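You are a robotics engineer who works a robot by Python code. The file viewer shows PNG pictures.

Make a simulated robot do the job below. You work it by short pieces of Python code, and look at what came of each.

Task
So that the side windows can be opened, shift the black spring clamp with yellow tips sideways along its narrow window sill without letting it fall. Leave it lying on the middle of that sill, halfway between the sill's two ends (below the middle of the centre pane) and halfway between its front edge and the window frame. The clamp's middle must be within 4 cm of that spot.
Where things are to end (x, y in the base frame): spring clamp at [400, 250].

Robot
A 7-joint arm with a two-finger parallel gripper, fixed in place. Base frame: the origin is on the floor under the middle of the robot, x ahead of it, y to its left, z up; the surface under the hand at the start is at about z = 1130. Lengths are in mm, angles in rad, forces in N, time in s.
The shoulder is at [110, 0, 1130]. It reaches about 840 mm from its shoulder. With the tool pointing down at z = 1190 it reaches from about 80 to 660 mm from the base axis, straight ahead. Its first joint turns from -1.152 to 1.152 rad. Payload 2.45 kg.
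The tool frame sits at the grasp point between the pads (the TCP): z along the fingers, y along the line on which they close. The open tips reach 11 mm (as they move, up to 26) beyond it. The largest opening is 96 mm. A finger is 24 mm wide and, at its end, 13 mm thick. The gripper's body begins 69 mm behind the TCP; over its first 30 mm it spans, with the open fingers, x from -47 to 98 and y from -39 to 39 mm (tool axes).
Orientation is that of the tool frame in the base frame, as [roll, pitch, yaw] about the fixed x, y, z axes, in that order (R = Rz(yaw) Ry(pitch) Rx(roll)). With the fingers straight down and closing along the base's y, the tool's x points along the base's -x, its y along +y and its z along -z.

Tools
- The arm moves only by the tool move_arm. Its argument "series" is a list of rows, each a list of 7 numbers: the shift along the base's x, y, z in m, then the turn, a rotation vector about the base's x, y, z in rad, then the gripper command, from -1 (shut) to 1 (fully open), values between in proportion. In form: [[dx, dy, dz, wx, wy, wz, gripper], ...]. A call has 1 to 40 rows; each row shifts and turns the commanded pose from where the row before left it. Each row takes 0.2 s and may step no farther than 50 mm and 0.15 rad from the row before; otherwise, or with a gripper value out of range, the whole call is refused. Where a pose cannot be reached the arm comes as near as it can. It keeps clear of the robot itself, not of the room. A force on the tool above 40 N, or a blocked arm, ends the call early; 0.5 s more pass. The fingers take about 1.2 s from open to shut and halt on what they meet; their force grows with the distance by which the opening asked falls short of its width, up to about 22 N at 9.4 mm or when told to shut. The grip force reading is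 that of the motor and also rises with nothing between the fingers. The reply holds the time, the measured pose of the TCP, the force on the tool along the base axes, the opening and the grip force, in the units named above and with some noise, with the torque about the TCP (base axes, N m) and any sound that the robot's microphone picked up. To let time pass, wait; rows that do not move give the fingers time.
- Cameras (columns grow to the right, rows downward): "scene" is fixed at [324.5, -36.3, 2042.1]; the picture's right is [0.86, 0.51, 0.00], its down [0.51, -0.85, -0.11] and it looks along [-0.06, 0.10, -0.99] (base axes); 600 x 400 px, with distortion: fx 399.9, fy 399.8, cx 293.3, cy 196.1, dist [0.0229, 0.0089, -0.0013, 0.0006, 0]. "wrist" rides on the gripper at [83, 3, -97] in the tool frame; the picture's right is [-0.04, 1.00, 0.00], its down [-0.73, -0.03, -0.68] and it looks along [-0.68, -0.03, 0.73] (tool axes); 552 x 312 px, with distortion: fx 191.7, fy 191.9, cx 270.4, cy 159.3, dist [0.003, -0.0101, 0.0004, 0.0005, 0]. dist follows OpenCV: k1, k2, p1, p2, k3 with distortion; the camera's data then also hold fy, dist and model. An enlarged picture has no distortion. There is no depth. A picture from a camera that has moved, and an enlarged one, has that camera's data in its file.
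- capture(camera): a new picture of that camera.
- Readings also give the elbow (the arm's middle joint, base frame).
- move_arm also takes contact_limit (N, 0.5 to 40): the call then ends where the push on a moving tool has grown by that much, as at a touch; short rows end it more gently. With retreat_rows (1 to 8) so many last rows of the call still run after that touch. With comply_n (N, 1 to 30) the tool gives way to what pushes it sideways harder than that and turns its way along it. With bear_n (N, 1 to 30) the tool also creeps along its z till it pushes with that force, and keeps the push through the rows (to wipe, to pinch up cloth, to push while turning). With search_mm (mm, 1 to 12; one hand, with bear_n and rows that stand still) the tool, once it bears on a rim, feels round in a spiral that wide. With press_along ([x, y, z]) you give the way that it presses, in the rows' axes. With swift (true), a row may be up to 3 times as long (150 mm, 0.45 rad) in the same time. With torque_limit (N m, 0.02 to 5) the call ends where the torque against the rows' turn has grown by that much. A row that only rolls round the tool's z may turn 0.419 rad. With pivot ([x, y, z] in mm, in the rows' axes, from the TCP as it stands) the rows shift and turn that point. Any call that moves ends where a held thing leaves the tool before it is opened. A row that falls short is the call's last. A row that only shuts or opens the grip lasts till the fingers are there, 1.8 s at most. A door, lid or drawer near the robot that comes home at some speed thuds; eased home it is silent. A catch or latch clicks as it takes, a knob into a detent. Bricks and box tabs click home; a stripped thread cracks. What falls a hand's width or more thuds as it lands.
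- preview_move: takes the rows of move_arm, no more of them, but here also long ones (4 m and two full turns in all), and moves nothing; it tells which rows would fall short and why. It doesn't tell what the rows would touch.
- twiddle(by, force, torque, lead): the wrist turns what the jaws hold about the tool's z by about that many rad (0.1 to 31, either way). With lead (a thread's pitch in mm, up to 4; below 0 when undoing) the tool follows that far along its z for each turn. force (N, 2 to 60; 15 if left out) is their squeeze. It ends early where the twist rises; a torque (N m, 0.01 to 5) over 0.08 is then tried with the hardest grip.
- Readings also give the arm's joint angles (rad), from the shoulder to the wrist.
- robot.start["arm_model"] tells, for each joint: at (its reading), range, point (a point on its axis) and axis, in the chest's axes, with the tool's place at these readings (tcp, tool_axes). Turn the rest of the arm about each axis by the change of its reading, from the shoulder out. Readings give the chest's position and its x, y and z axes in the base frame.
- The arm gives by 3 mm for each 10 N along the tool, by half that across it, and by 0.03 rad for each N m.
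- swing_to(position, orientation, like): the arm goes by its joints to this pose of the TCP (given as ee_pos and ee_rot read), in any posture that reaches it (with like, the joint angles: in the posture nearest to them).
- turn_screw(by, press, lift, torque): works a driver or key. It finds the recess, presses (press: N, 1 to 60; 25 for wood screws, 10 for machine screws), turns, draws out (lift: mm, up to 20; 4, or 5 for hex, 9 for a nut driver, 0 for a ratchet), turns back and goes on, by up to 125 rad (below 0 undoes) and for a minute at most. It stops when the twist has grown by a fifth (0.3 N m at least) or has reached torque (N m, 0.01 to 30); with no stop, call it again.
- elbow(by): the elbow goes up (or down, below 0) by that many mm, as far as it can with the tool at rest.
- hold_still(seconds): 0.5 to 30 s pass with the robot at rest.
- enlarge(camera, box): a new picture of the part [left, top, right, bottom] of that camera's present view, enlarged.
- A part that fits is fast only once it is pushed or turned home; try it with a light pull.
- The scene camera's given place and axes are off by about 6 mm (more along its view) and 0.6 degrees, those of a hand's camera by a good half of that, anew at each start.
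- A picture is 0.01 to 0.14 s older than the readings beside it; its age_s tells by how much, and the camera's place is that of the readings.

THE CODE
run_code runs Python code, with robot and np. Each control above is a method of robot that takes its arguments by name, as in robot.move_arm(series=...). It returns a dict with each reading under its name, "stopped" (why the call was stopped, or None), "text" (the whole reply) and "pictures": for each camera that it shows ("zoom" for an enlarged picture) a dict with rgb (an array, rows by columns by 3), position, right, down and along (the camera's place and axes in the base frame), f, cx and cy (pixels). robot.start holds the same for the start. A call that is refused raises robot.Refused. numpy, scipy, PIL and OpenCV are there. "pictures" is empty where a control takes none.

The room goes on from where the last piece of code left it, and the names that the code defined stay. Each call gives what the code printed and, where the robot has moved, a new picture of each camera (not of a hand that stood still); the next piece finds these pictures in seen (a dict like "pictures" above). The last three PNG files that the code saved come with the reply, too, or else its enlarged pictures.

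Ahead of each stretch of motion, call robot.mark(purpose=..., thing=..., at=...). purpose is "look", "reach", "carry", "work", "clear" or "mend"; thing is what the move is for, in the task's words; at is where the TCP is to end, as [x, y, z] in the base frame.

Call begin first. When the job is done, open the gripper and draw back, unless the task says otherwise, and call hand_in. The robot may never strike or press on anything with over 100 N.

Request:
begin()

```text
The code runs in /workdir/runs/start0.
t: 0.0
ee_pos: [321.4, 267.6, 1310.1]
ee_rot: [3.142, -0.001, 3.141]
wrist_force: [-0.3, 0.3, -1.2]
wrist_torque: [0.01, -0.01, 0.02]
opening: 96.2
grip_force: 0.0
joint angles: [-0.836, 0.075, 0.075, 1.332, -0.005, 1.737, 0.911]
elbow: [143.1, 40.2, 1447.1]
chest position: [110.8, -0.2, 1130.5]
chest axes: [[1.0, -0.0004, 0.0], [0.0004, 1.0, 0.0], [0.0, 0.0, 1.0]]
at 0 s; pictures: scene, wrist
```

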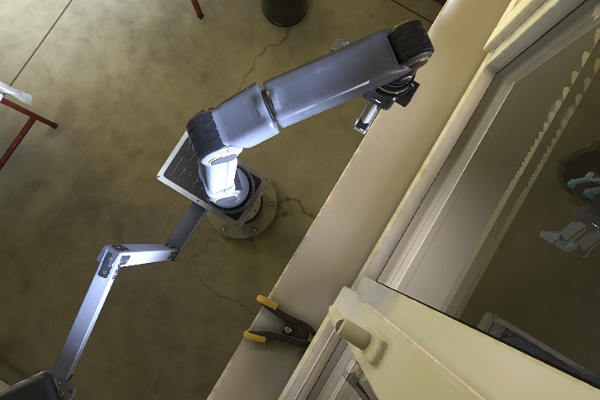

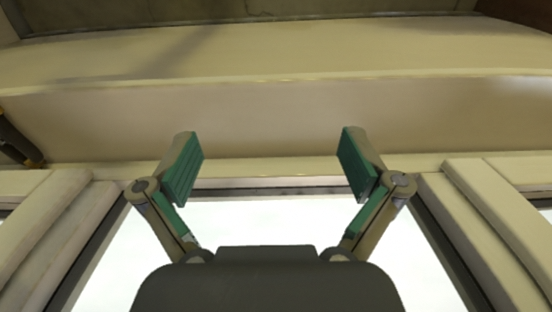

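```python
print(robot.start.keys())
for k,v in robot.start.items():
    if k not in('pictures','text'): print(k,v)
for c,p in robot.start['pictures'].items():
    print(c,{k:v for k,v in p.items() if k!='rgb'})
r=robot.enlarge(camera='scene',box=[220,270,370,370]); Z1=r['pictures']['zoom']
print({k:v for k,v in Z1.items() if k!='rgb'},Z1['rgb'].shape)
r=robot.enlarge(camera='wrist',box=[0,90,150,190]); Z2=r['pictures']['zoom']
r=robot.enlarge(camera='scene',box=[0,0,600,400]); Z3=r['pictures']['zoom']
```

```text
dict_keys(['stopped', 'text', 't', 'ee_pos', 'ee_rot', 'wrist_force', 'wrist_torque', 'opening', 'grip_force', 'joint angles', 'elbow', 'chest position', 'chest axes', 'pictures', 'arm_model'])
stopped None
t 0.0
ee_pos [321.4, 267.6, 1310.1]
ee_rot [3.142, -0.001, 3.141]
wrist_force [-0.3, 0.3, -1.2]
wrist_torque [0.01, -0.01, 0.02]
opening 96.2
grip_force 0.0
joint angles [-0.836, 0.075, 0.075, 1.332, -0.005, 1.737, 0.911]
elbow [143.1, 40.2, 1447.1]
chest position [110.8, -0.2, 1130.5]
chest axes [[1.0, -0.0004, 0.0], [0.0004, 1.0, 0.0], [0.0, 0.0, 1.0]]
arm_model {'at': [-0.83566, 0.07435, 0.07575, 1.33081, -0.00576, 1.73678, 0.91071], 'range': [[-1.11701, 1.11701], [-1.46608, 2.05949], [-2.56563, 2.56563], [0.03491, 2.56563], [-2.86234, 2.86234], [-2.00713, 2.00713], [-3.00197, 3.00197]], 'point': [[0.0, 0.0, -116.0], [0.0, 0.0, 0.0], [4.8, 5.3, 96.5], [33.0, 39.7, 319.5], [88.0, 110.1, 362.6], [210.4, 267.7, 396.0], [210.4, 267.7, 331.0]], 'axis': [[0.0, 0.0, -1.0], [-0.7417, 0.6707, 0.0], [0.0498, 0.055, 0.9972], [-0.7902, 0.6128, 0.0056], [0.6051, 0.7788, 0.1652], [-0.7897, 0.6136, 0.0], [0.0, 0.0, -1.0]], 'slides': [False, False, False, False, False, False, False], 'tcp': [210.4, 267.7, 179.4], 'tool_axes': [[-1.0, 0.0004, 0.0], [0.0004, 1.0, 0.0], [0.0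, 0.0, -1.0]]}
scene {'position': array([ 324.5,  -36.3, 2042.1]), 'right': array([0.8592, 0.5117, 0.    ]), 'down': array([ 0.5084, -0.8537, -0.1131]), 'along': array([-0.0579,  0.0971, -0.9936]), 'f': 399.9, 'cx': 293.3, 'cy': 196.1, 'fy': 399.8, 'dist': array([ 0.0229,  0.0089, -0.0013,  0.0006,  0.    ]), 'model': 'radial', 'age_s': 0.038}
wrist {'position': array([ 237.2,  271.5, 1405.8]), 'right': array([ 4.170e-02,  9.992e-01, -2.000e-04]), 'down': array([ 0.7322, -0.0304,  0.6804]), 'along': array([ 0.6798, -0.0285, -0.7329]), 'f': 191.7, 'cx': 270.4, 'cy': 159.3, 'fy': 191.9, 'dist': array([ 0.003 , -0.0101,  0.0004,  0.0005,  0.    ]), 'model': 'radial', 'age_s': 0.045}
{'position': array([ 324.5,  -36.3, 2042.1]), 'right': array([0.8592, 0.5117, 0.    ]), 'down': array([ 0.5084, -0.8537, -0.1131]), 'along': array([-0.0579,  0.0971, -0.9936]), 'f': 1589.8, 'cx': 293.4, 'cy': -293.7, 'age_s': 0.038} (396, 600, 3)
at 0 s; pictures: 002_zoom.png, 003_zoom.png, 004_zoom.png
```

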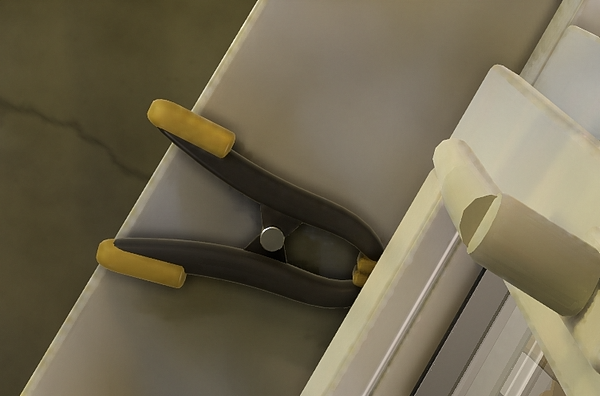

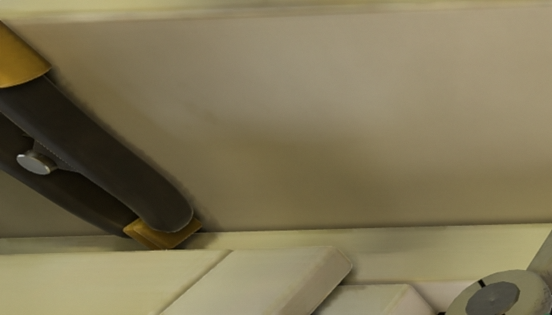

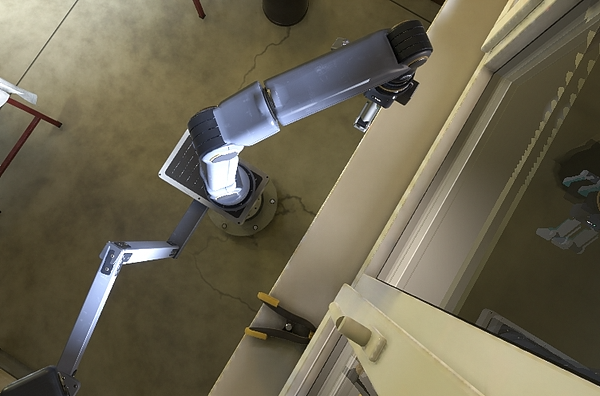

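```python
import cv2
from PIL import Image
def ray(p,u,v):
    if 'dist' in p:
        K=np.array([[p['f'],0,p['cx']],[0,p.get('fy',p['f']),p['cy']],[0,0,1]])
        x,y=cv2.undistortPoints(np.array([[[u,v]]],float),K,np.array(p['dist']))[0,0]
    else:
        x,y=(u-p['cx'])/p['f'],(v-p['cy'])/p['f']
    d=np.array(p['along'])+x*np.array(p['right'])+y*np.array(p['down'])
    return np.array(p['position'],float),d/np.linalg.norm(d)
def onz(p,u,v,z):
    o,d=ray(p,u,v); return o+d*(z-o[2])/d[2]
def onx(p,u,v,x):
    o,d=ray(p,u,v); return o+d*(x-o[0])/d[0]
def tri(rs):
    A=np.zeros((3,3));b=np.zeros(3)
    for o,d in rs:
        M=np.eye(3)-np.outer(d,d);A+=M;b+=M@o
    X=np.linalg.solve(A,b)
    return X,[np.linalg.norm(np.cross(X-o,d)) for o,d in rs]
def proj(p,X):
    d=np.array(X,float)-p['position']
    x,y=d@p['right']/(d@p['along']),d@p['down']/(d@p['along'])
    if 'dist' in p:
        k1,k2,p1,p2,k3=p['dist'];r2=x*x+y*y;s=1+k1*r2+k2*r2*r2
        x,y=x*s+2*p1*x*y+p2*(r2+2*x*x),y*s+p1*(r2+2*y*y)+2*p2*x*y
    return np.array([p['cx']+p['f']*x,p['cy']+p.get('fy',p['f'])*y])
np.set_printoptions(precision=1,suppress=True)
print({k:v for k,v in Z2.items() if k!='rgb'})
print('pivot',tri([ray(Z1,272,238),ray(Z2,34,163)]))
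print('sleeve corner',tri([ray(Z1,235,137),ray(Z2,50,66)]))
print('tip corner',tri([ray(Z1,378,262),ray(Z2,201,223)]))
for n,(u,v) in dict(pivot=(272,238),h1=(152,110),h2=(100,250),s1=(230,146),s2=(185,276),jaw=(360,272),a1=(330,205),a2=(315,305),w1=(280,180),w2=(260,288)).items():
    print(n,onz(Z1,u,v,1150))
for uv in [(260,0),(22,395),(130,212)]: print('edge',onz(Z1,*uv,1130))
for uv in [(300,395),(385,250),(560,0),(525,65)]: print('frame',onz(Z1,*uv,1130),onz(Z1,*uv,1170))
W=robot.start['pictures']['wrist'];S=robot.start['pictures']['scene']
for uv in [(100,86),(276,80),(450,76),(100,162),(276,157),(450,152)]: print('w',onz(W,*uv,1130))
r=robot.enlarge(camera='scene',box=[270,240,510,400]); Z4=r['pictures']['zoom']
r=robot.enlarge(camera='wrist',box=[0,100,276,256]); Z5=r['pictures']['zoom']
r=robot.enlarge(camera='wrist',box=[276,100,552,256]); Z6=r['pictures']['zoom']
```

```text
{'position': array([ 237.2,  271.5, 1405.8]), 'right': array([ 0.,  1., -0.]), 'down': array([ 0.7, -0. ,  0.7]), 'along': array([ 0.7, -0. , -0.7]), 'f': 574.1, 'cx': 883.4, 'cy': 218.8, 'age_s': 0.045}
pivot (array([ 410.8, -204.8, 1152.8]), [np.float64(0.3892354516455608), np.float64(0.38923545164533746)])
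sleeve corner (array([ 366.5, -172.9, 1129.6]), [np.float64(1.0458278634269307), np.float64(1.0458278634269171)])
tip corner (array([ 473.6, -188.3, 1131.4]), [np.float64(3.45605169899752), np.float64(3.456051698997556)])
pivot [ 411.5 -205.2 1150. ]
h1 [ 319.9 -180.5 1150. ]
h2 [ 334.4 -258.5 1150. ]
s1 [ 366.7 -175.1 1150. ]
s2 [ 381.2 -246.5 1150. ]
jaw [ 461.7 -196.1 1150. ]
a1 [ 429.7 -174.1 1150. ]
a2 [ 449.5 -223.5 1150. ]
w1 [ 399.5 -176.6 1150. ]
w2 [ 419.4 -231.1 1150. ]
edge [ 340.7 -100.5 1130. ]
edge [ 338.2 -351.3 1130. ]
edge [ 338.2 -237.4 1130. ]
frame [ 469.6 -273.  1130. ] [ 463.3 -262.6 1170. ]
frame [ 470.7 -182.4 1130. ] [ 464.3 -176.  1170. ]
frame [ 486.4  -13.6 1130. ] [ 479.3  -14.6 1170. ]
frame [ 487.4  -55.1 1130. ] [ 480.2  -54.2 1170. ]
w [ 337.1   18.6 1130. ]
w [ 340.1  275.1 1130. ]
w [ 343.8  519.7 1130. ]
w [ 486.1  -80.  1130. ]
w [ 487.4  271.9 1130. ]
w [ 488.1  602.9 1130. ]
at 0 s; pictures: 005_zoom.png, 006_zoom.png, 007_zoom.png
```

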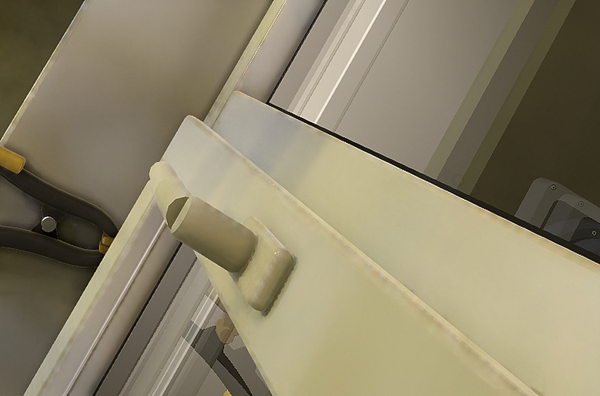

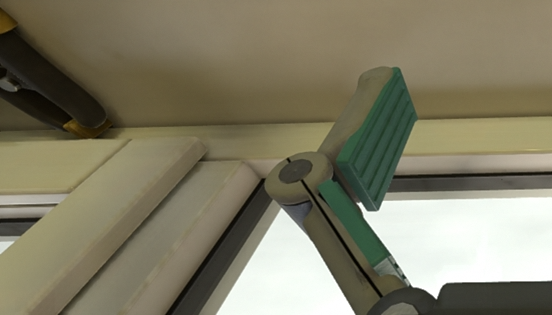

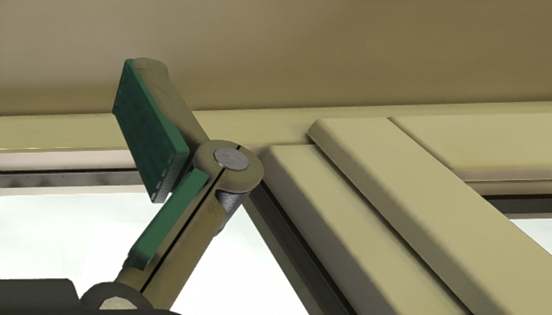

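```python
for uv in [(252,217),(295,258),(268,314),(230,290)]: print('handle base',onx(Z4,*uv,460))
for x in (410,420,430):
    print(x,[onx(Z4,*uv,x) for uv in [(178,213),(158,168)]])
print('sash corner',tri([ray(Z4,190,116),ray(Z5,200,139)]))
print('sash joint',tri([ray(Z4,160,160),ray(Z5,131,139)]))
a=onx(Z5,200,139,466);b=onx(Z6,315,120,466);print(a,b,(a+b)/2)
a=onx(Z5,131,139,466);b=onx(Z6,388,118,466);print(a,b,(a+b)/2)
a=onx(Z5,243,161,487);b=onx(Z6,268,146,487);print(a,b,(a+b)/2)
r=robot.enlarge(camera='scene',box=[232,285,332,352]); Z7=r['pictures']['zoom']
r=robot.enlarge(camera='scene',box=[310,0,490,150]); Z8=r['pictures']['zoom']
```

```text
handle base [ 460.   -78.4 1530.8]
handle base [ 460.   -76.4 1618.7]
handle base [ 460.  -100.7 1622.8]
handle base [ 460.  -110.2 1559.1]
410 [array([ 410. ,  -85.7, 1616.8]), array([ 410. ,  -83.1, 1516.5])]
420 [array([ 420. ,  -91.5, 1567. ]), array([ 420. ,  -88.6, 1455.1])]
430 [array([ 430. ,  -97.2, 1517.3]), array([ 430. ,  -94. , 1393.6])]
sash corner (array([ 469. ,  -61.8, 1167.9]), [np.float64(0.6164303171178216), np.float64(0.6164303171177148)])
sash joint (array([ 460. , -108.1, 1178.6]), [np.float64(3.440647492137654), np.float64(3.4406474921376975)])
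[ 466.   -56.4 1171.6] [ 466.   551.8 1172.7] [ 466.   247.7 1172.2]
[ 466.  -125.3 1168.8] [ 466.   614.7 1173. ] [ 466.   244.7 1170.9]
[ 487.   -22.1 1181.7] [ 487.   515.  1183.3] [ 487.   246.4 1182.5]
at 0 s; pictures: 008_zoom.png, 009_zoom.png
```

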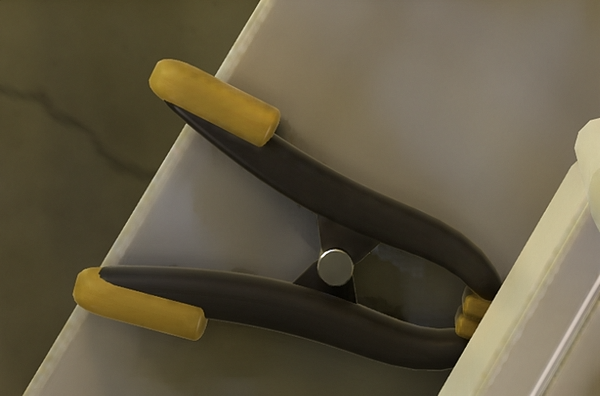

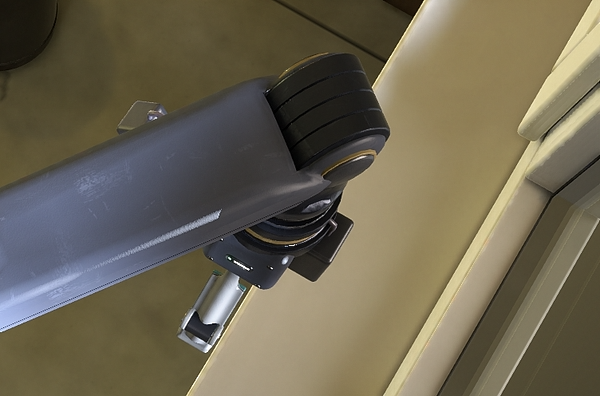

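```python
from scipy.spatial.transform import Rotation as Rot
def rect(p,z,x0,x1,y0,y1,s=4,grid=20,name=None):
    xs=np.arange(x0,x1,1/s);ys=np.arange(y1,y0,-1/s)
    X,Y=np.meshgrid(xs,ys)
    P=np.stack([X,Y,np.full_like(X,z)],-1).reshape(-1,3)
    uv=proj(p,P)
    im=cv2.remap(np.ascontiguousarray(p['rgb']).astype(np.uint8),uv[0].reshape(X.shape).astype(np.float32),uv[1].reshape(X.shape).astype(np.float32),cv2.INTER_CUBIC)
    im=(255*(im/255.)**0.7).astype(np.uint8)
    ov=im.copy()
    for x in range(int(np.ceil(x0/grid)*grid),x1,grid):
        cv2.line(ov,(int((x-x0)*s),0),(int((x-x0)*s),im.shape[0]),(0,255,255),1);cv2.putText(im,str(x),(int((x-x0)*s)+2,12),0,0.4,(255,255,255));cv2.putText(ov,str(x),(int((x-x0)*s)+2,12),0,0.4,(255,255,255))
    for y in range(int(np.ceil(y0/grid)*grid),y1,grid):
        cv2.line(ov,(0,int((y1-y)*s)),(im.shape[1],int((y1-y)*s)),(0,255,255),1);cv2.putText(im,str(y),(2,int((y1-y)*s)-2),0,0.4,(255,255,255));cv2.putText(ov,str(y),(2,int((y1-y)*s)-2),0,0.4,(255,255,255))
    im=cv2.addWeighted(im,0.7,ov,0.3,0)
    if name: Image.fromarray(im).save(name)
    return im
rect(Z7,1148,300,500,-280,-140,name='rect.png')
for z in (1420,1440,1460,1480): print(z,[onz(Z8,*uv,z) for uv in [(353,222),(316,282)]])
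def Rg(yaw,tilt):
    return Rot.from_euler('z',yaw,degrees=True)*Rot.from_euler('y',-tilt,degrees=True)*Rot.from_matrix(np.diag([-1.,1,-1]))
print(np.round(Rg(10,20).as_matrix()*100))
R0=Rot.from_euler('xyz',robot.start['ee_rot']);P0=np.array(robot.start['ee_pos'])
w=(Rg(10,20)*R0.inv()).as_rotvec()
G=np.array([405,-206,1156.]);zt=Rg(10,20).as_matrix()[:,2]
pre=G-zt*75
print(pre)
rows=[[*((pre-P0)/1000),*w,1],[*((G-pre)/1000),0,0,0,1],[-.03,0,.01,0,0,0,1],[0,.2,.015,0,0,0,1],[0.03,.256,-.025,0,0,0,1]]
print(robot.preview_move(series=rows)['text'])
```

```text
1420 [array([ 370.7,  283.9, 1420. ]), array([ 369.6,  239.3, 1420. ])]
1440 [array([ 369.2,  273.6, 1440. ]), array([ 368.2,  230.5, 1440. ])]
1460 [array([ 367.7,  263.3, 1460. ]), array([ 366.7,  221.6, 1460. ])]
1480 [array([ 366.2,  253. , 1480. ]), array([ 365.3,  212.7, 1480. ])]
[[-93. -17.  34.]
 [-16.  98.   6.]
 [-34.  -0. -94.]]
[ 379.7 -210.5 1226.5]
every row is in reach
at 0 s; pictures: scene, wrist, rect.png
```

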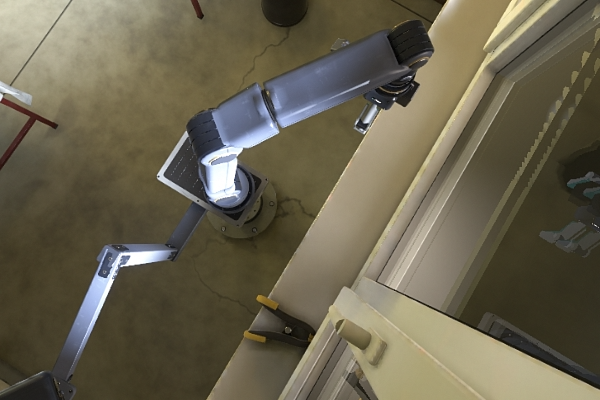

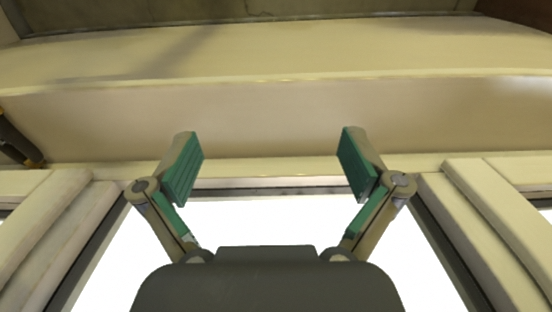

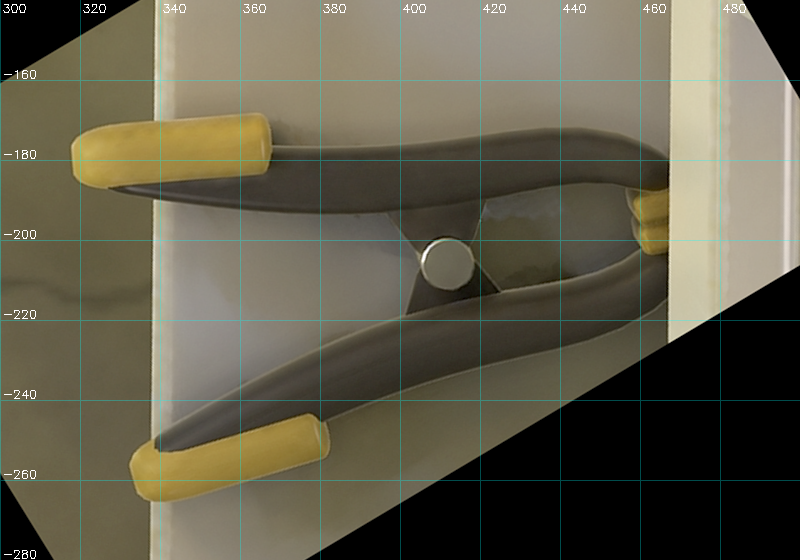

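```python
cmdP=P0.copy();cmdR=R0
def rows_from(Ps,Rs,gs):
    global cmdP,cmdR
    rows=[];p,Rr=cmdP,cmdR
    for P,Rn,g in zip(Ps,Rs,gs):
        rows.append([*((P-p)/1000),*((Rn*Rr.inv()).as_rotvec()),float(g)]);p,Rr=P,Rn
    return [[float(x) for x in r] for r in rows]
def run(Ps,Rs,gs,**kw):
    global cmdP,cmdR
    r=robot.move_arm(series=rows_from(Ps,Rs,gs),**kw)
    cmdP,cmdR=np.array(Ps[-1],float),Rs[-1]
    print(r['text']);return r
ease=lambda n:[(1-np.cos(np.pi*(i+1)/n))/2 for i in range(n)]
RG=Rg(10,15);zt=RG.as_matrix()[:,2]
G=np.array([407,-205.5,1157.]);pre=G-zt*60
w=(RG*R0.inv()).as_rotvec()
ss=ease(18)
Ps=[P0+(pre-P0)*np.array([s*s,s,s]) for s in ss]
Rs=[Rot.from_rotvec(w*s)*R0 for s in ss]
print(robot.preview_move(series=rows_from(Ps,Rs,[1]*18))['text'])
robot.mark(purpose='reach',thing='black spring clamp with yellow tips',at=[float(x) for x in pre])
r1=run(Ps,Rs,[1]*18)
```

```text
every row is in reach
t: 4.1
ee_pos: [389.5, -207.0, 1213.6]
ee_rot: [3.137, 0.264, -2.968]
wrist_force: [-0.3, 0.5, 0.1]
wrist_torque: [0.01, -0.01, 0.01]
opening: 96.2
grip_force: 0.0
joint angles: [-0.883, -0.394, -1.297, 1.805, -0.239, 1.23, -0.553]
elbow: [54.5, -106.3, 1430.8]
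joints allow a turn about the tool's z of: [3.84, -1.222]
chest position: [110.8, -0.2, 1130.5]
chest axes: [[1.0, 0.0, 0.0], [0.0, 1.0, 0.0], [0.0, 0.0, 1.0]]
at 4 s; pictures: scene, wrist
```

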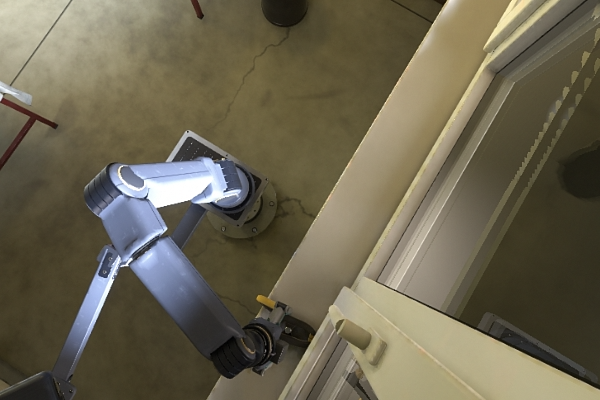

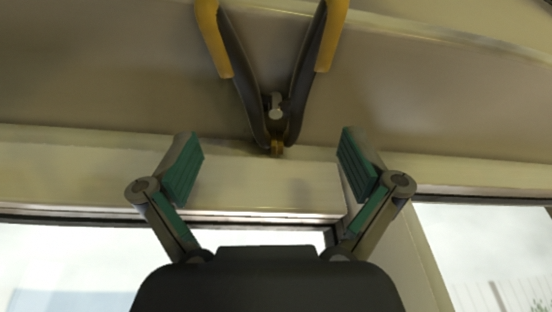

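```python
W1=seen['wrist']
r=robot.enlarge(camera='wrist',box=[176,60,376,173]); Z9=r['pictures']['zoom']
print({k:v for k,v in Z9.items() if k!='rgb'})
def sv(p,name,s=2,g=0.6):
    im=(255*(p['rgb']/255.)**g).astype(np.uint8)
    Image.fromarray(cv2.resize(im,None,fx=s,fy=s,interpolation=cv2.INTER_CUBIC)).save(name)
sv(Z9,'z9.png');sv(W1,'w1.png')
rect(W1,1142,300,500,-280,-140,name='rect.png')
```

```text
{'position': array([ 285.4, -223.1, 1285.4]), 'right': array([-0.1,  1. ,  0. ]), 'down': array([0.5, 0.1, 0.8]), 'along': array([ 0.8,  0.1, -0.5]), 'f': 528.2, 'cx': 260.7, 'cy': 275.3, 'age_s': 0.025}
at 4 s; pictures: z9.png, w1.png, rect.png
```

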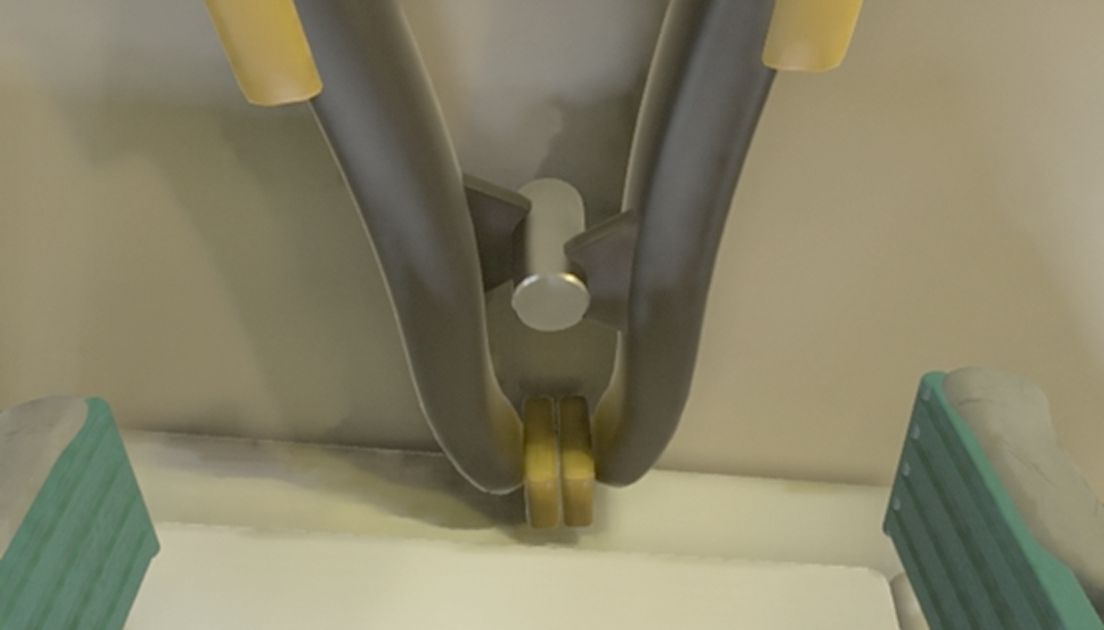

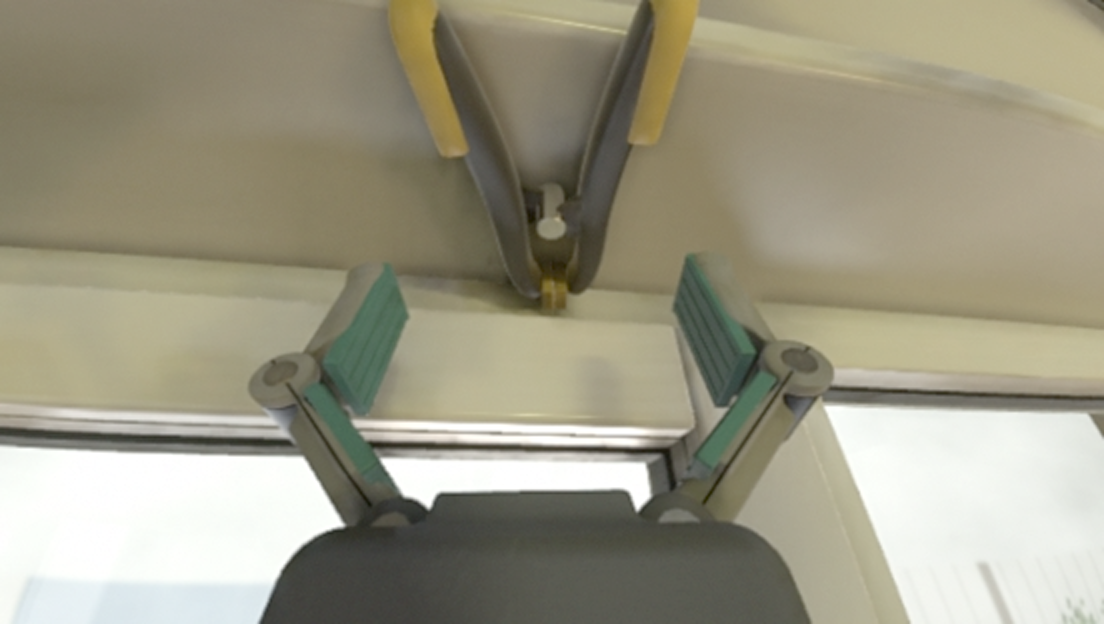

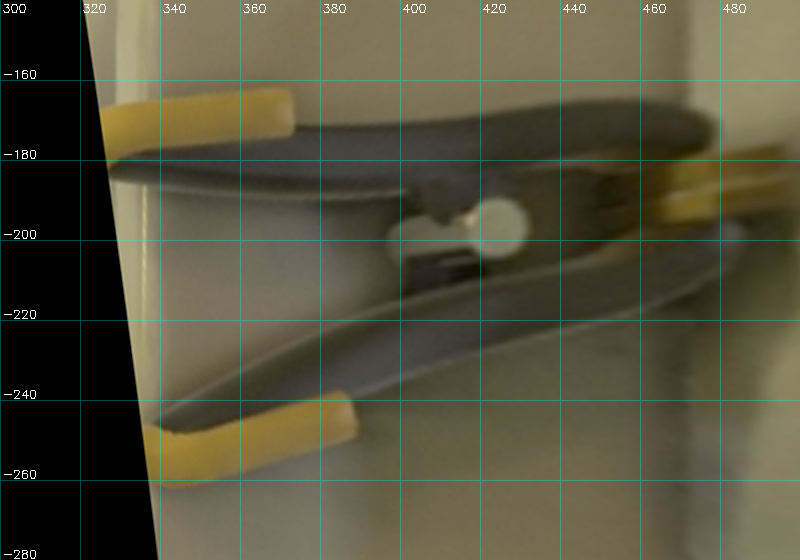

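```python
print('pivot top',tri([ray(Z9,275.3,150.5),ray(Z7,335,267)]),tri([ray(Z9,275.3,150.5),ray(Z2,34,163)]))
for z in (1150,1153,1156): print(z,onz(Z9,275.3,150.5,z),onz(Z9,280,263,z),onz(Z9,280,240,z))
print('pin bottom',onx(Z9,275,102,412))
# lines along y seen from two wrist poses: intersect in the xz plane
def xz(rs):
    A=[];b=[]
    for o,d in rs:
        n=np.array([-d[2],d[0]]);n/=np.linalg.norm(n);A.append(n);b.append(n@o[[0,2]])
    return np.linalg.lstsq(np.array(A),np.array(b),rcond=None)[0]
print('sill back',xz([ray(W,276,157),ray(Z9,380,238)]),xz([ray(Z1,560,0),ray(Z9,380,238)]),onz(Z9,380,238,1130))
print('sill front',xz([ray(Z1,130,212),ray(W1,400,23)]),onz(W1,400,23,1130),onz(W1,400,32,1130))
print('sash lower edge',onx(Z9,380,279,464),onx(Z9,380,279,468))
```

```text
pivot top (array([ 409.8, -201.6, 1158.5]), [np.float64(2.511568237874099), np.float64(2.5115682378740467)]) (array([ 409. , -199.1, 1156.5]), [np.float64(0.8991555169914986), np.float64(0.8991555169913352)])
1150 [ 416.5 -197.8 1150. ] [ 486.8 -184.2 1150. ] [ 468.9 -187.2 1150. ]
1153 [ 413.6 -198.4 1153. ] [ 482.3 -185.1 1153. ] [ 464.8 -188.  1153. ]
1156 [ 410.7 -199.  1156. ] [ 477.9 -185.9 1156. ] [ 460.7 -188.8 1156. ]
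pin bottom [ 412.  -198.1 1130.2]
sill back [ 485.1 1132.5] [ 486.1 1131.7] [ 488.4 -132.6 1130. ]
sill front [ 338.4 1122. ] [ 335.8 -119.3 1130. ] [ 341.3 -115.1 1130. ]
sash lower edge [ 464.  -146.4 1170.1] [ 468.  -144.7 1167.5]
at 4 s; pictures: none, as the robot has not moved
```

```python
G=np.array([408,-200.6,1159.])
robot.mark(purpose='reach',thing='black spring clamp with yellow tips',at=[float(x) for x in G])
p0=cmdP.copy();ss=ease(7)
Ps=[p0+(G-p0)*np.array([s,min(1,s*1.5),s]) for s in ss]+[G]
r2=run(Ps,[RG]*8,[1,.95,.9,.85,.8,.75,.7,-1])
```

```text
t: 7.0
ee_pos: [407.5, -200.0, 1158.8]
ee_rot: [3.138, 0.261, -2.967]
wrist_force: [-0.4, 0.1, 1.0]
wrist_torque: [-0.01, 0.0, -0.01]
opening: 60.2
grip_force: 21.7
joint angles: [-1.051, -0.375, -1.482, 1.927, -0.25, 1.045, -0.536]
elbow: [78.8, -113.0, 1432.3]
joints allow a turn about the tool's z of: [3.84, -2.618]
chest position: [110.8, -0.2, 1130.5]
chest axes: [[1.0, 0.0, 0.0], [0.0, 1.0, 0.0], [0.0, 0.0, 1.0]]
at 7 s; pictures: scene, wrist
```

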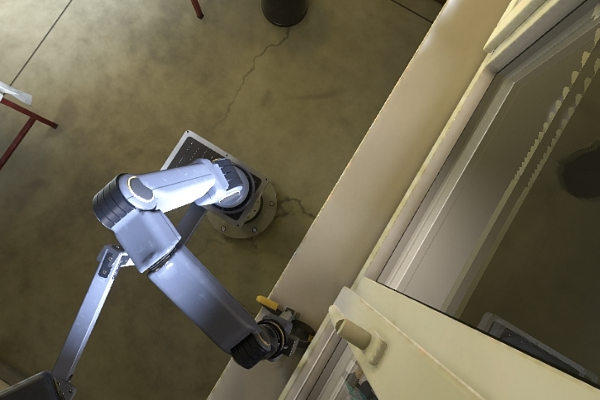

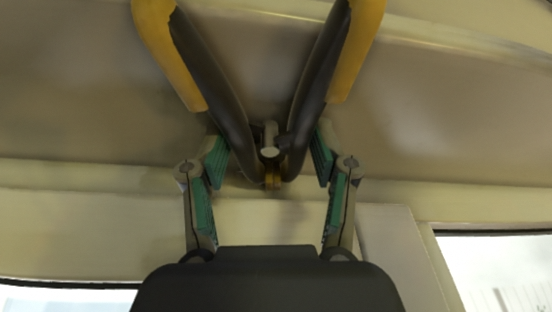

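```python
W2=seen['wrist']
r=robot.enlarge(camera='wrist',box=[170,90,370,203]); Z10=r['pictures']['zoom'];sv(Z10,'z10.png')
print(robot.preview_move(series=[[0,0,.005,0,0,0,-1],[-.028,0.005,.002,0,0,0,-1],[0,.06,.013,0,0,0,-1],[0,.15,0,0,0,0,-1],[0.025,.24,0,0,0,0,-1],[0,0,-.02,0,0,0,-1]])['text'])
```

```text
every row is in reach
at 7 s; pictures: scene, wrist, z10.png
```

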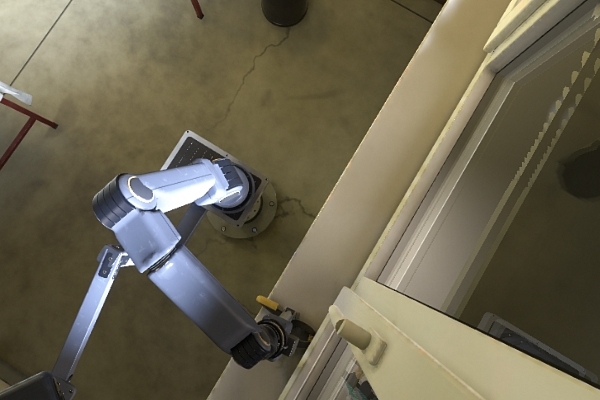

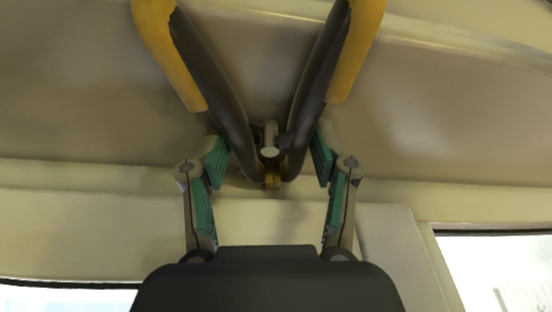

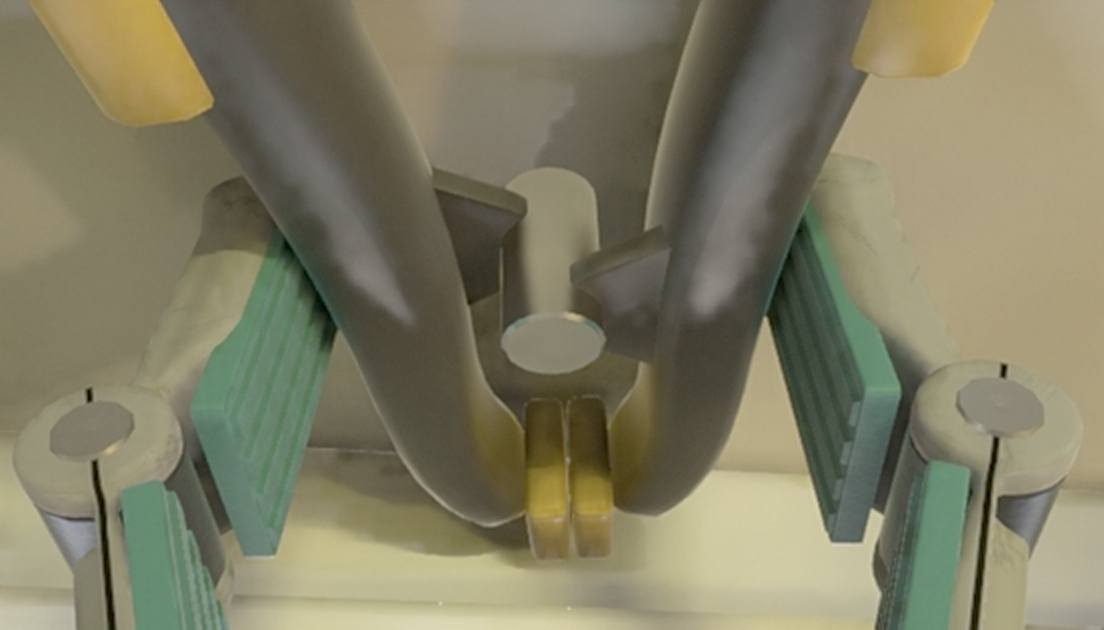

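```python
offs=np.array([[0,0,2],[-2,0,5],[-8,0,6],[-16,1,6.5],[-23,3,8],[-27,7,11],[-28,10,13]],float)
Ps=[G+o for o in offs]
robot.mark(purpose='carry',thing='black spring clamp with yellow tips',at=[float(x) for x in Ps[-1]])
r3=run(Ps,[RG]*len(Ps),[-1]*len(Ps))
r=robot.enlarge(camera='wrist',box=[170,90,370,203]); Z11=r['pictures']['zoom'];sv(Z11,'z11.png')
```

```text
t: 8.8
ee_pos: [379.4, -189.7, 1172.4]
ee_rot: [3.138, 0.261, -2.967]
wrist_force: [0.6, 0.8, -1.2]
wrist_torque: [0.0, 0.04, 0.01]
opening: 60.2
grip_force: 21.3
joint angles: [-0.794, -0.405, -1.225, 1.984, -0.255, 1.093, -0.525]
elbow: [46.0, -104.9, 1429.3]
joints allow a turn about the tool's z of: [3.84, -1.222]
chest position: [110.8, -0.2, 1130.5]
chest axes: [[1.0, 0.0, 0.0], [0.0, 1.0, 0.0], [0.0, 0.0, 1.0]]
at 9 s; pictures: scene, wrist, z11.png
```

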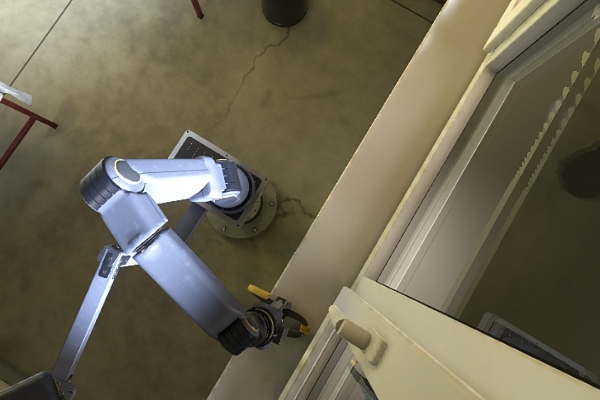

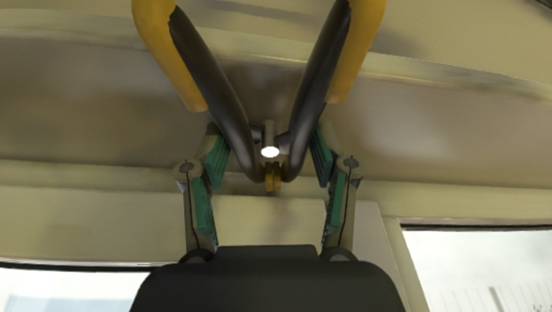

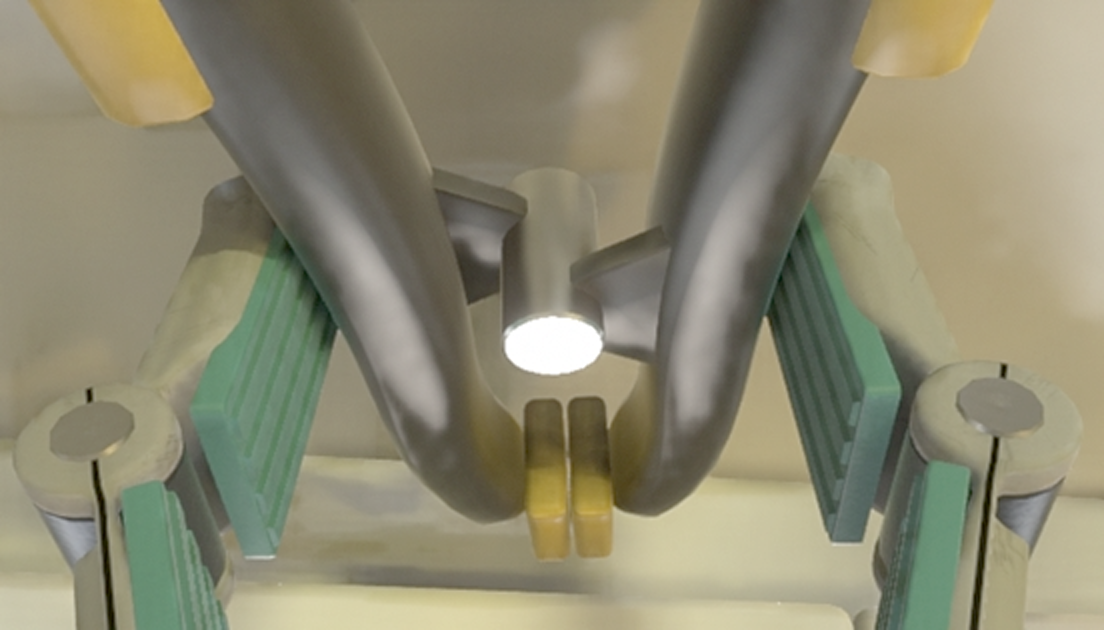

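```python
T=np.array([408,250,1159.])
sm=lambda t:(lambda u:u*u*(3-2*u))(np.clip(t,0,1))
p0=cmdP.copy();n=20;ss=ease(n)
Ps=[]
for i,s in enumerate(ss):
    t=(i+1)/n
    Ps.append(np.array([p0[0]+(T[0]-p0[0])*sm((s-.45)/.55),p0[1]+(T[1]-p0[1])*s,p0[2]+10*sm(t/.25)-15*sm((t-.7)/.3)]))
print(robot.preview_move(series=rows_from(Ps,[RG]*n,[-1]*n))['text'])
robot.mark(purpose='carry',thing='black spring clamp with yellow tips',at=[float(x) for x in T])
r4=run(Ps,[RG]*n,[-1]*n)
if r4['stopped'] is None and abs(r4['opening']-60.2)<2:
    Ps=[T+[0,0,z] for z in (5,2.5,1,0,-1)]
    r5=run(Ps,[RG]*5,[-1]*5,contact_limit=4)
r=robot.enlarge(camera='wrist',box=[170,90,370,203]); Z12=r['pictures']['zoom'];sv(Z12,'z12.png')
```

```text
every row is in reach
t: 13.1
ee_pos: [408.0, 250.6, 1166.9]
ee_rot: [3.138, 0.261, -2.967]
wrist_force: [-0.2, -0.5, -1.4]
wrist_torque: [0.06, 0.0, 0.03]
opening: 60.2
grip_force: 21.5
joint angles: [-0.827, 0.072, -0.047, 1.841, -0.166, 1.016, 0.677]
elbow: [144.3, 35.8, 1451.0]
joints allow a turn about the tool's z of: [2.269, -3.665]
chest position: [110.8, -0.2, 1130.5]
chest axes: [[1.0, 0.0, 0.0], [0.0, 1.0, 0.0], [0.0, 0.0, 1.0]]
t: 14.6
ee_pos: [406.7, 250.7, 1159.7]
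ee_rot: [3.136, 0.261, -2.967]
wrist_force: [-0.4, -1.0, 2.4]
wrist_torque: [0.01, -0.01, 0.01]
opening: 60.2
grip_force: 21.9
joint angles: [-0.826, 0.08, -0.047, 1.861, -0.168, 0.99, 0.681]
elbow: [147.5, 38.4, 1451.9]
joints allow a turn about the tool's z of: [2.269, -3.665]
chest position: [110.8, -0.2, 1130.5]
chest axes: [[1.0, 0.0, 0.0], [0.0, 1.0, 0.0], [0.0, 0.0, 1.0]]
at 15 s; pictures: scene, wrist, z12.png
```

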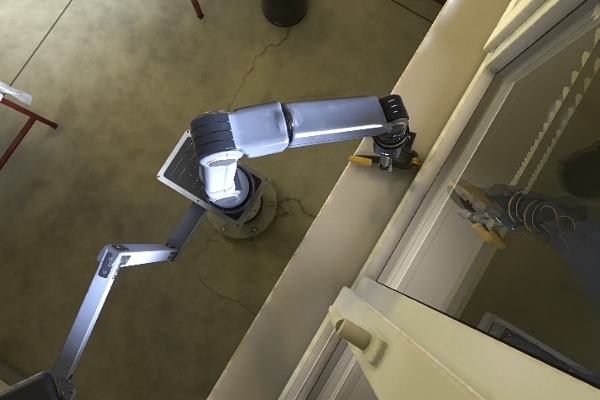

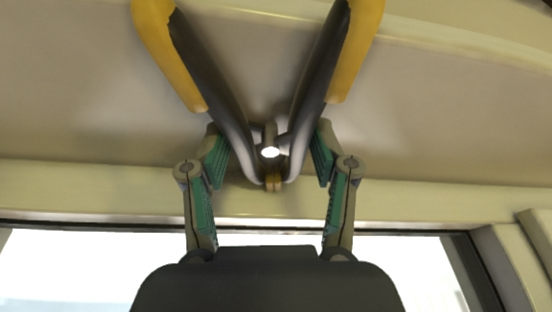

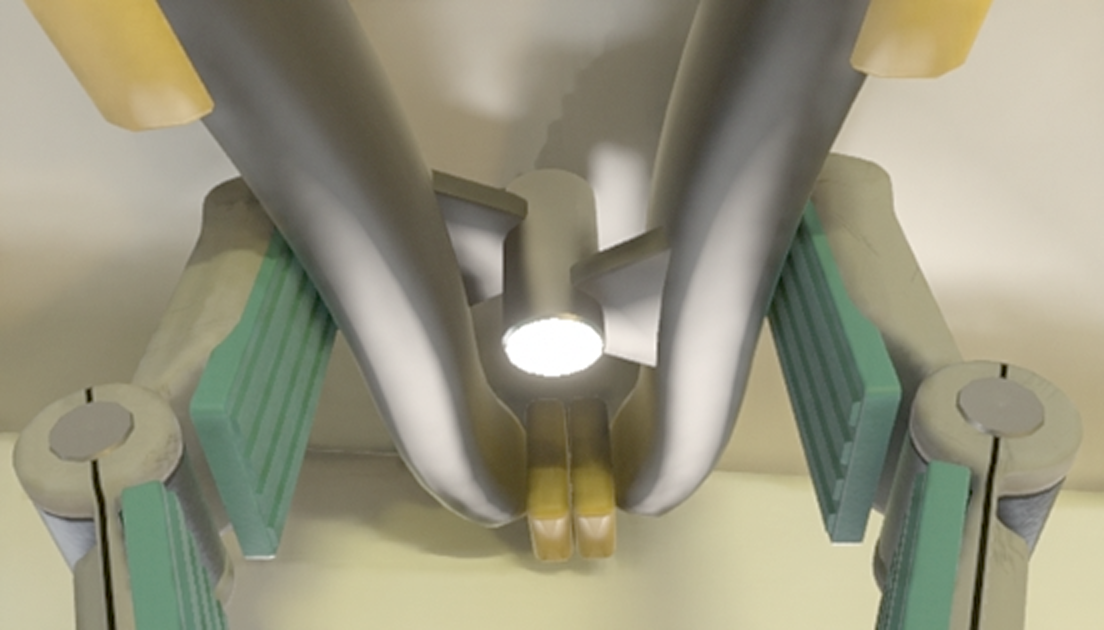

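```python
E=np.array([325,250,1300.])
robot.mark(purpose='clear',thing='black spring clamp with yellow tips',at=[float(x) for x in E])
r6=run([cmdP.copy()],[RG],[1])
if r6['opening']>85:
    p0=cmdP.copy();ss=ease(9)
    Ps=[p0+(E-p0)*np.array([s*s,s,s]) for s in ss]
    r7=run(Ps,[RG]*9,[1]*9)
r=robot.enlarge(camera='scene',box=[320,100,470,200]); Z13=r['pictures']['zoom']
Wf=robot.capture(camera='wrist')['pictures']['wrist']
rect(Wf,1150,280,520,160,340,s=3,name='rectw.png');rect(Z13,1150,280,520,160,340,s=3,name='rects.png')
```

```text
t: 15.8
ee_pos: [406.3, 251.2, 1157.4]
ee_rot: [3.136, 0.261, -2.967]
wrist_force: [0.2, 0.0, -0.8]
mean force: [-0.06, -0.24, 1.46]
wrist_torque: [-0.01, -0.01, -0.02]
opening: 95.8
grip_force: 0.1
joint angles: [-0.826, 0.08, -0.047, 1.866, -0.169, 0.983, 0.682]
elbow: [146.5, 37.6, 1450.6]
joints allow a turn about the tool's z of: [2.269, -3.665]
chest position: [110.8, -0.2, 1130.5]
chest axes: [[1.0, 0.0, 0.0], [0.0, 1.0, 0.0], [0.0, 0.0, 1.0]]
t: 17.9
ee_pos: [325.9, 249.4, 1300.7]
ee_rot: [3.136, 0.263, -2.967]
wrist_force: [0.7, 0.0, -0.4]
wrist_torque: [-0.04, 0.04, 0.0]
opening: 95.8
grip_force: 0.1
joint angles: [-0.897, -0.106, 0.073, 1.585, -0.176, 1.475, 0.796]
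elbow: [104.8, -2.4, 1456.9]
joints allow a turn about the tool's z of: [2.269, -3.665]
chest position: [110.8, -0.2, 1130.5]
chest axes: [[1.0, 0.0, 0.0], [0.0, 1.0, 0.0], [0.0, 0.0, 1.0]]
at 18 s; pictures: scene, wrist, rectw.png, rects.png
```

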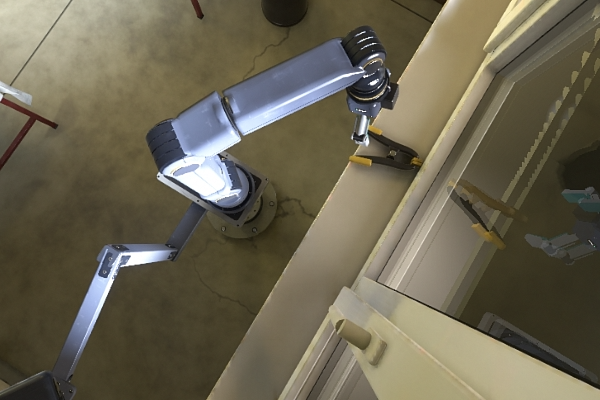

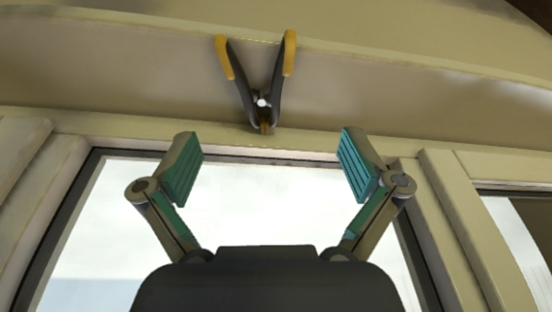

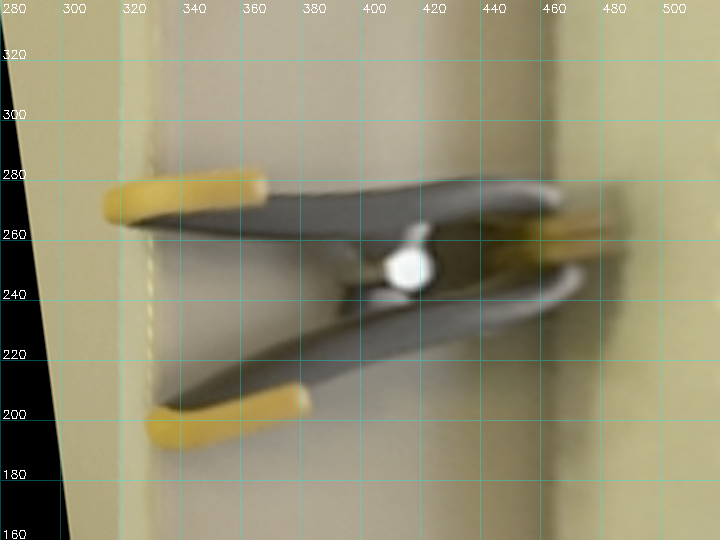

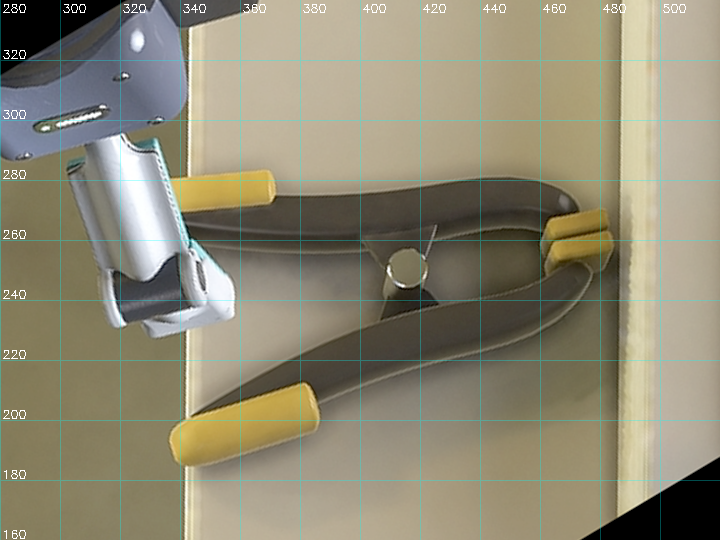

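Request:
hand_in()

```text
Handed in.
```

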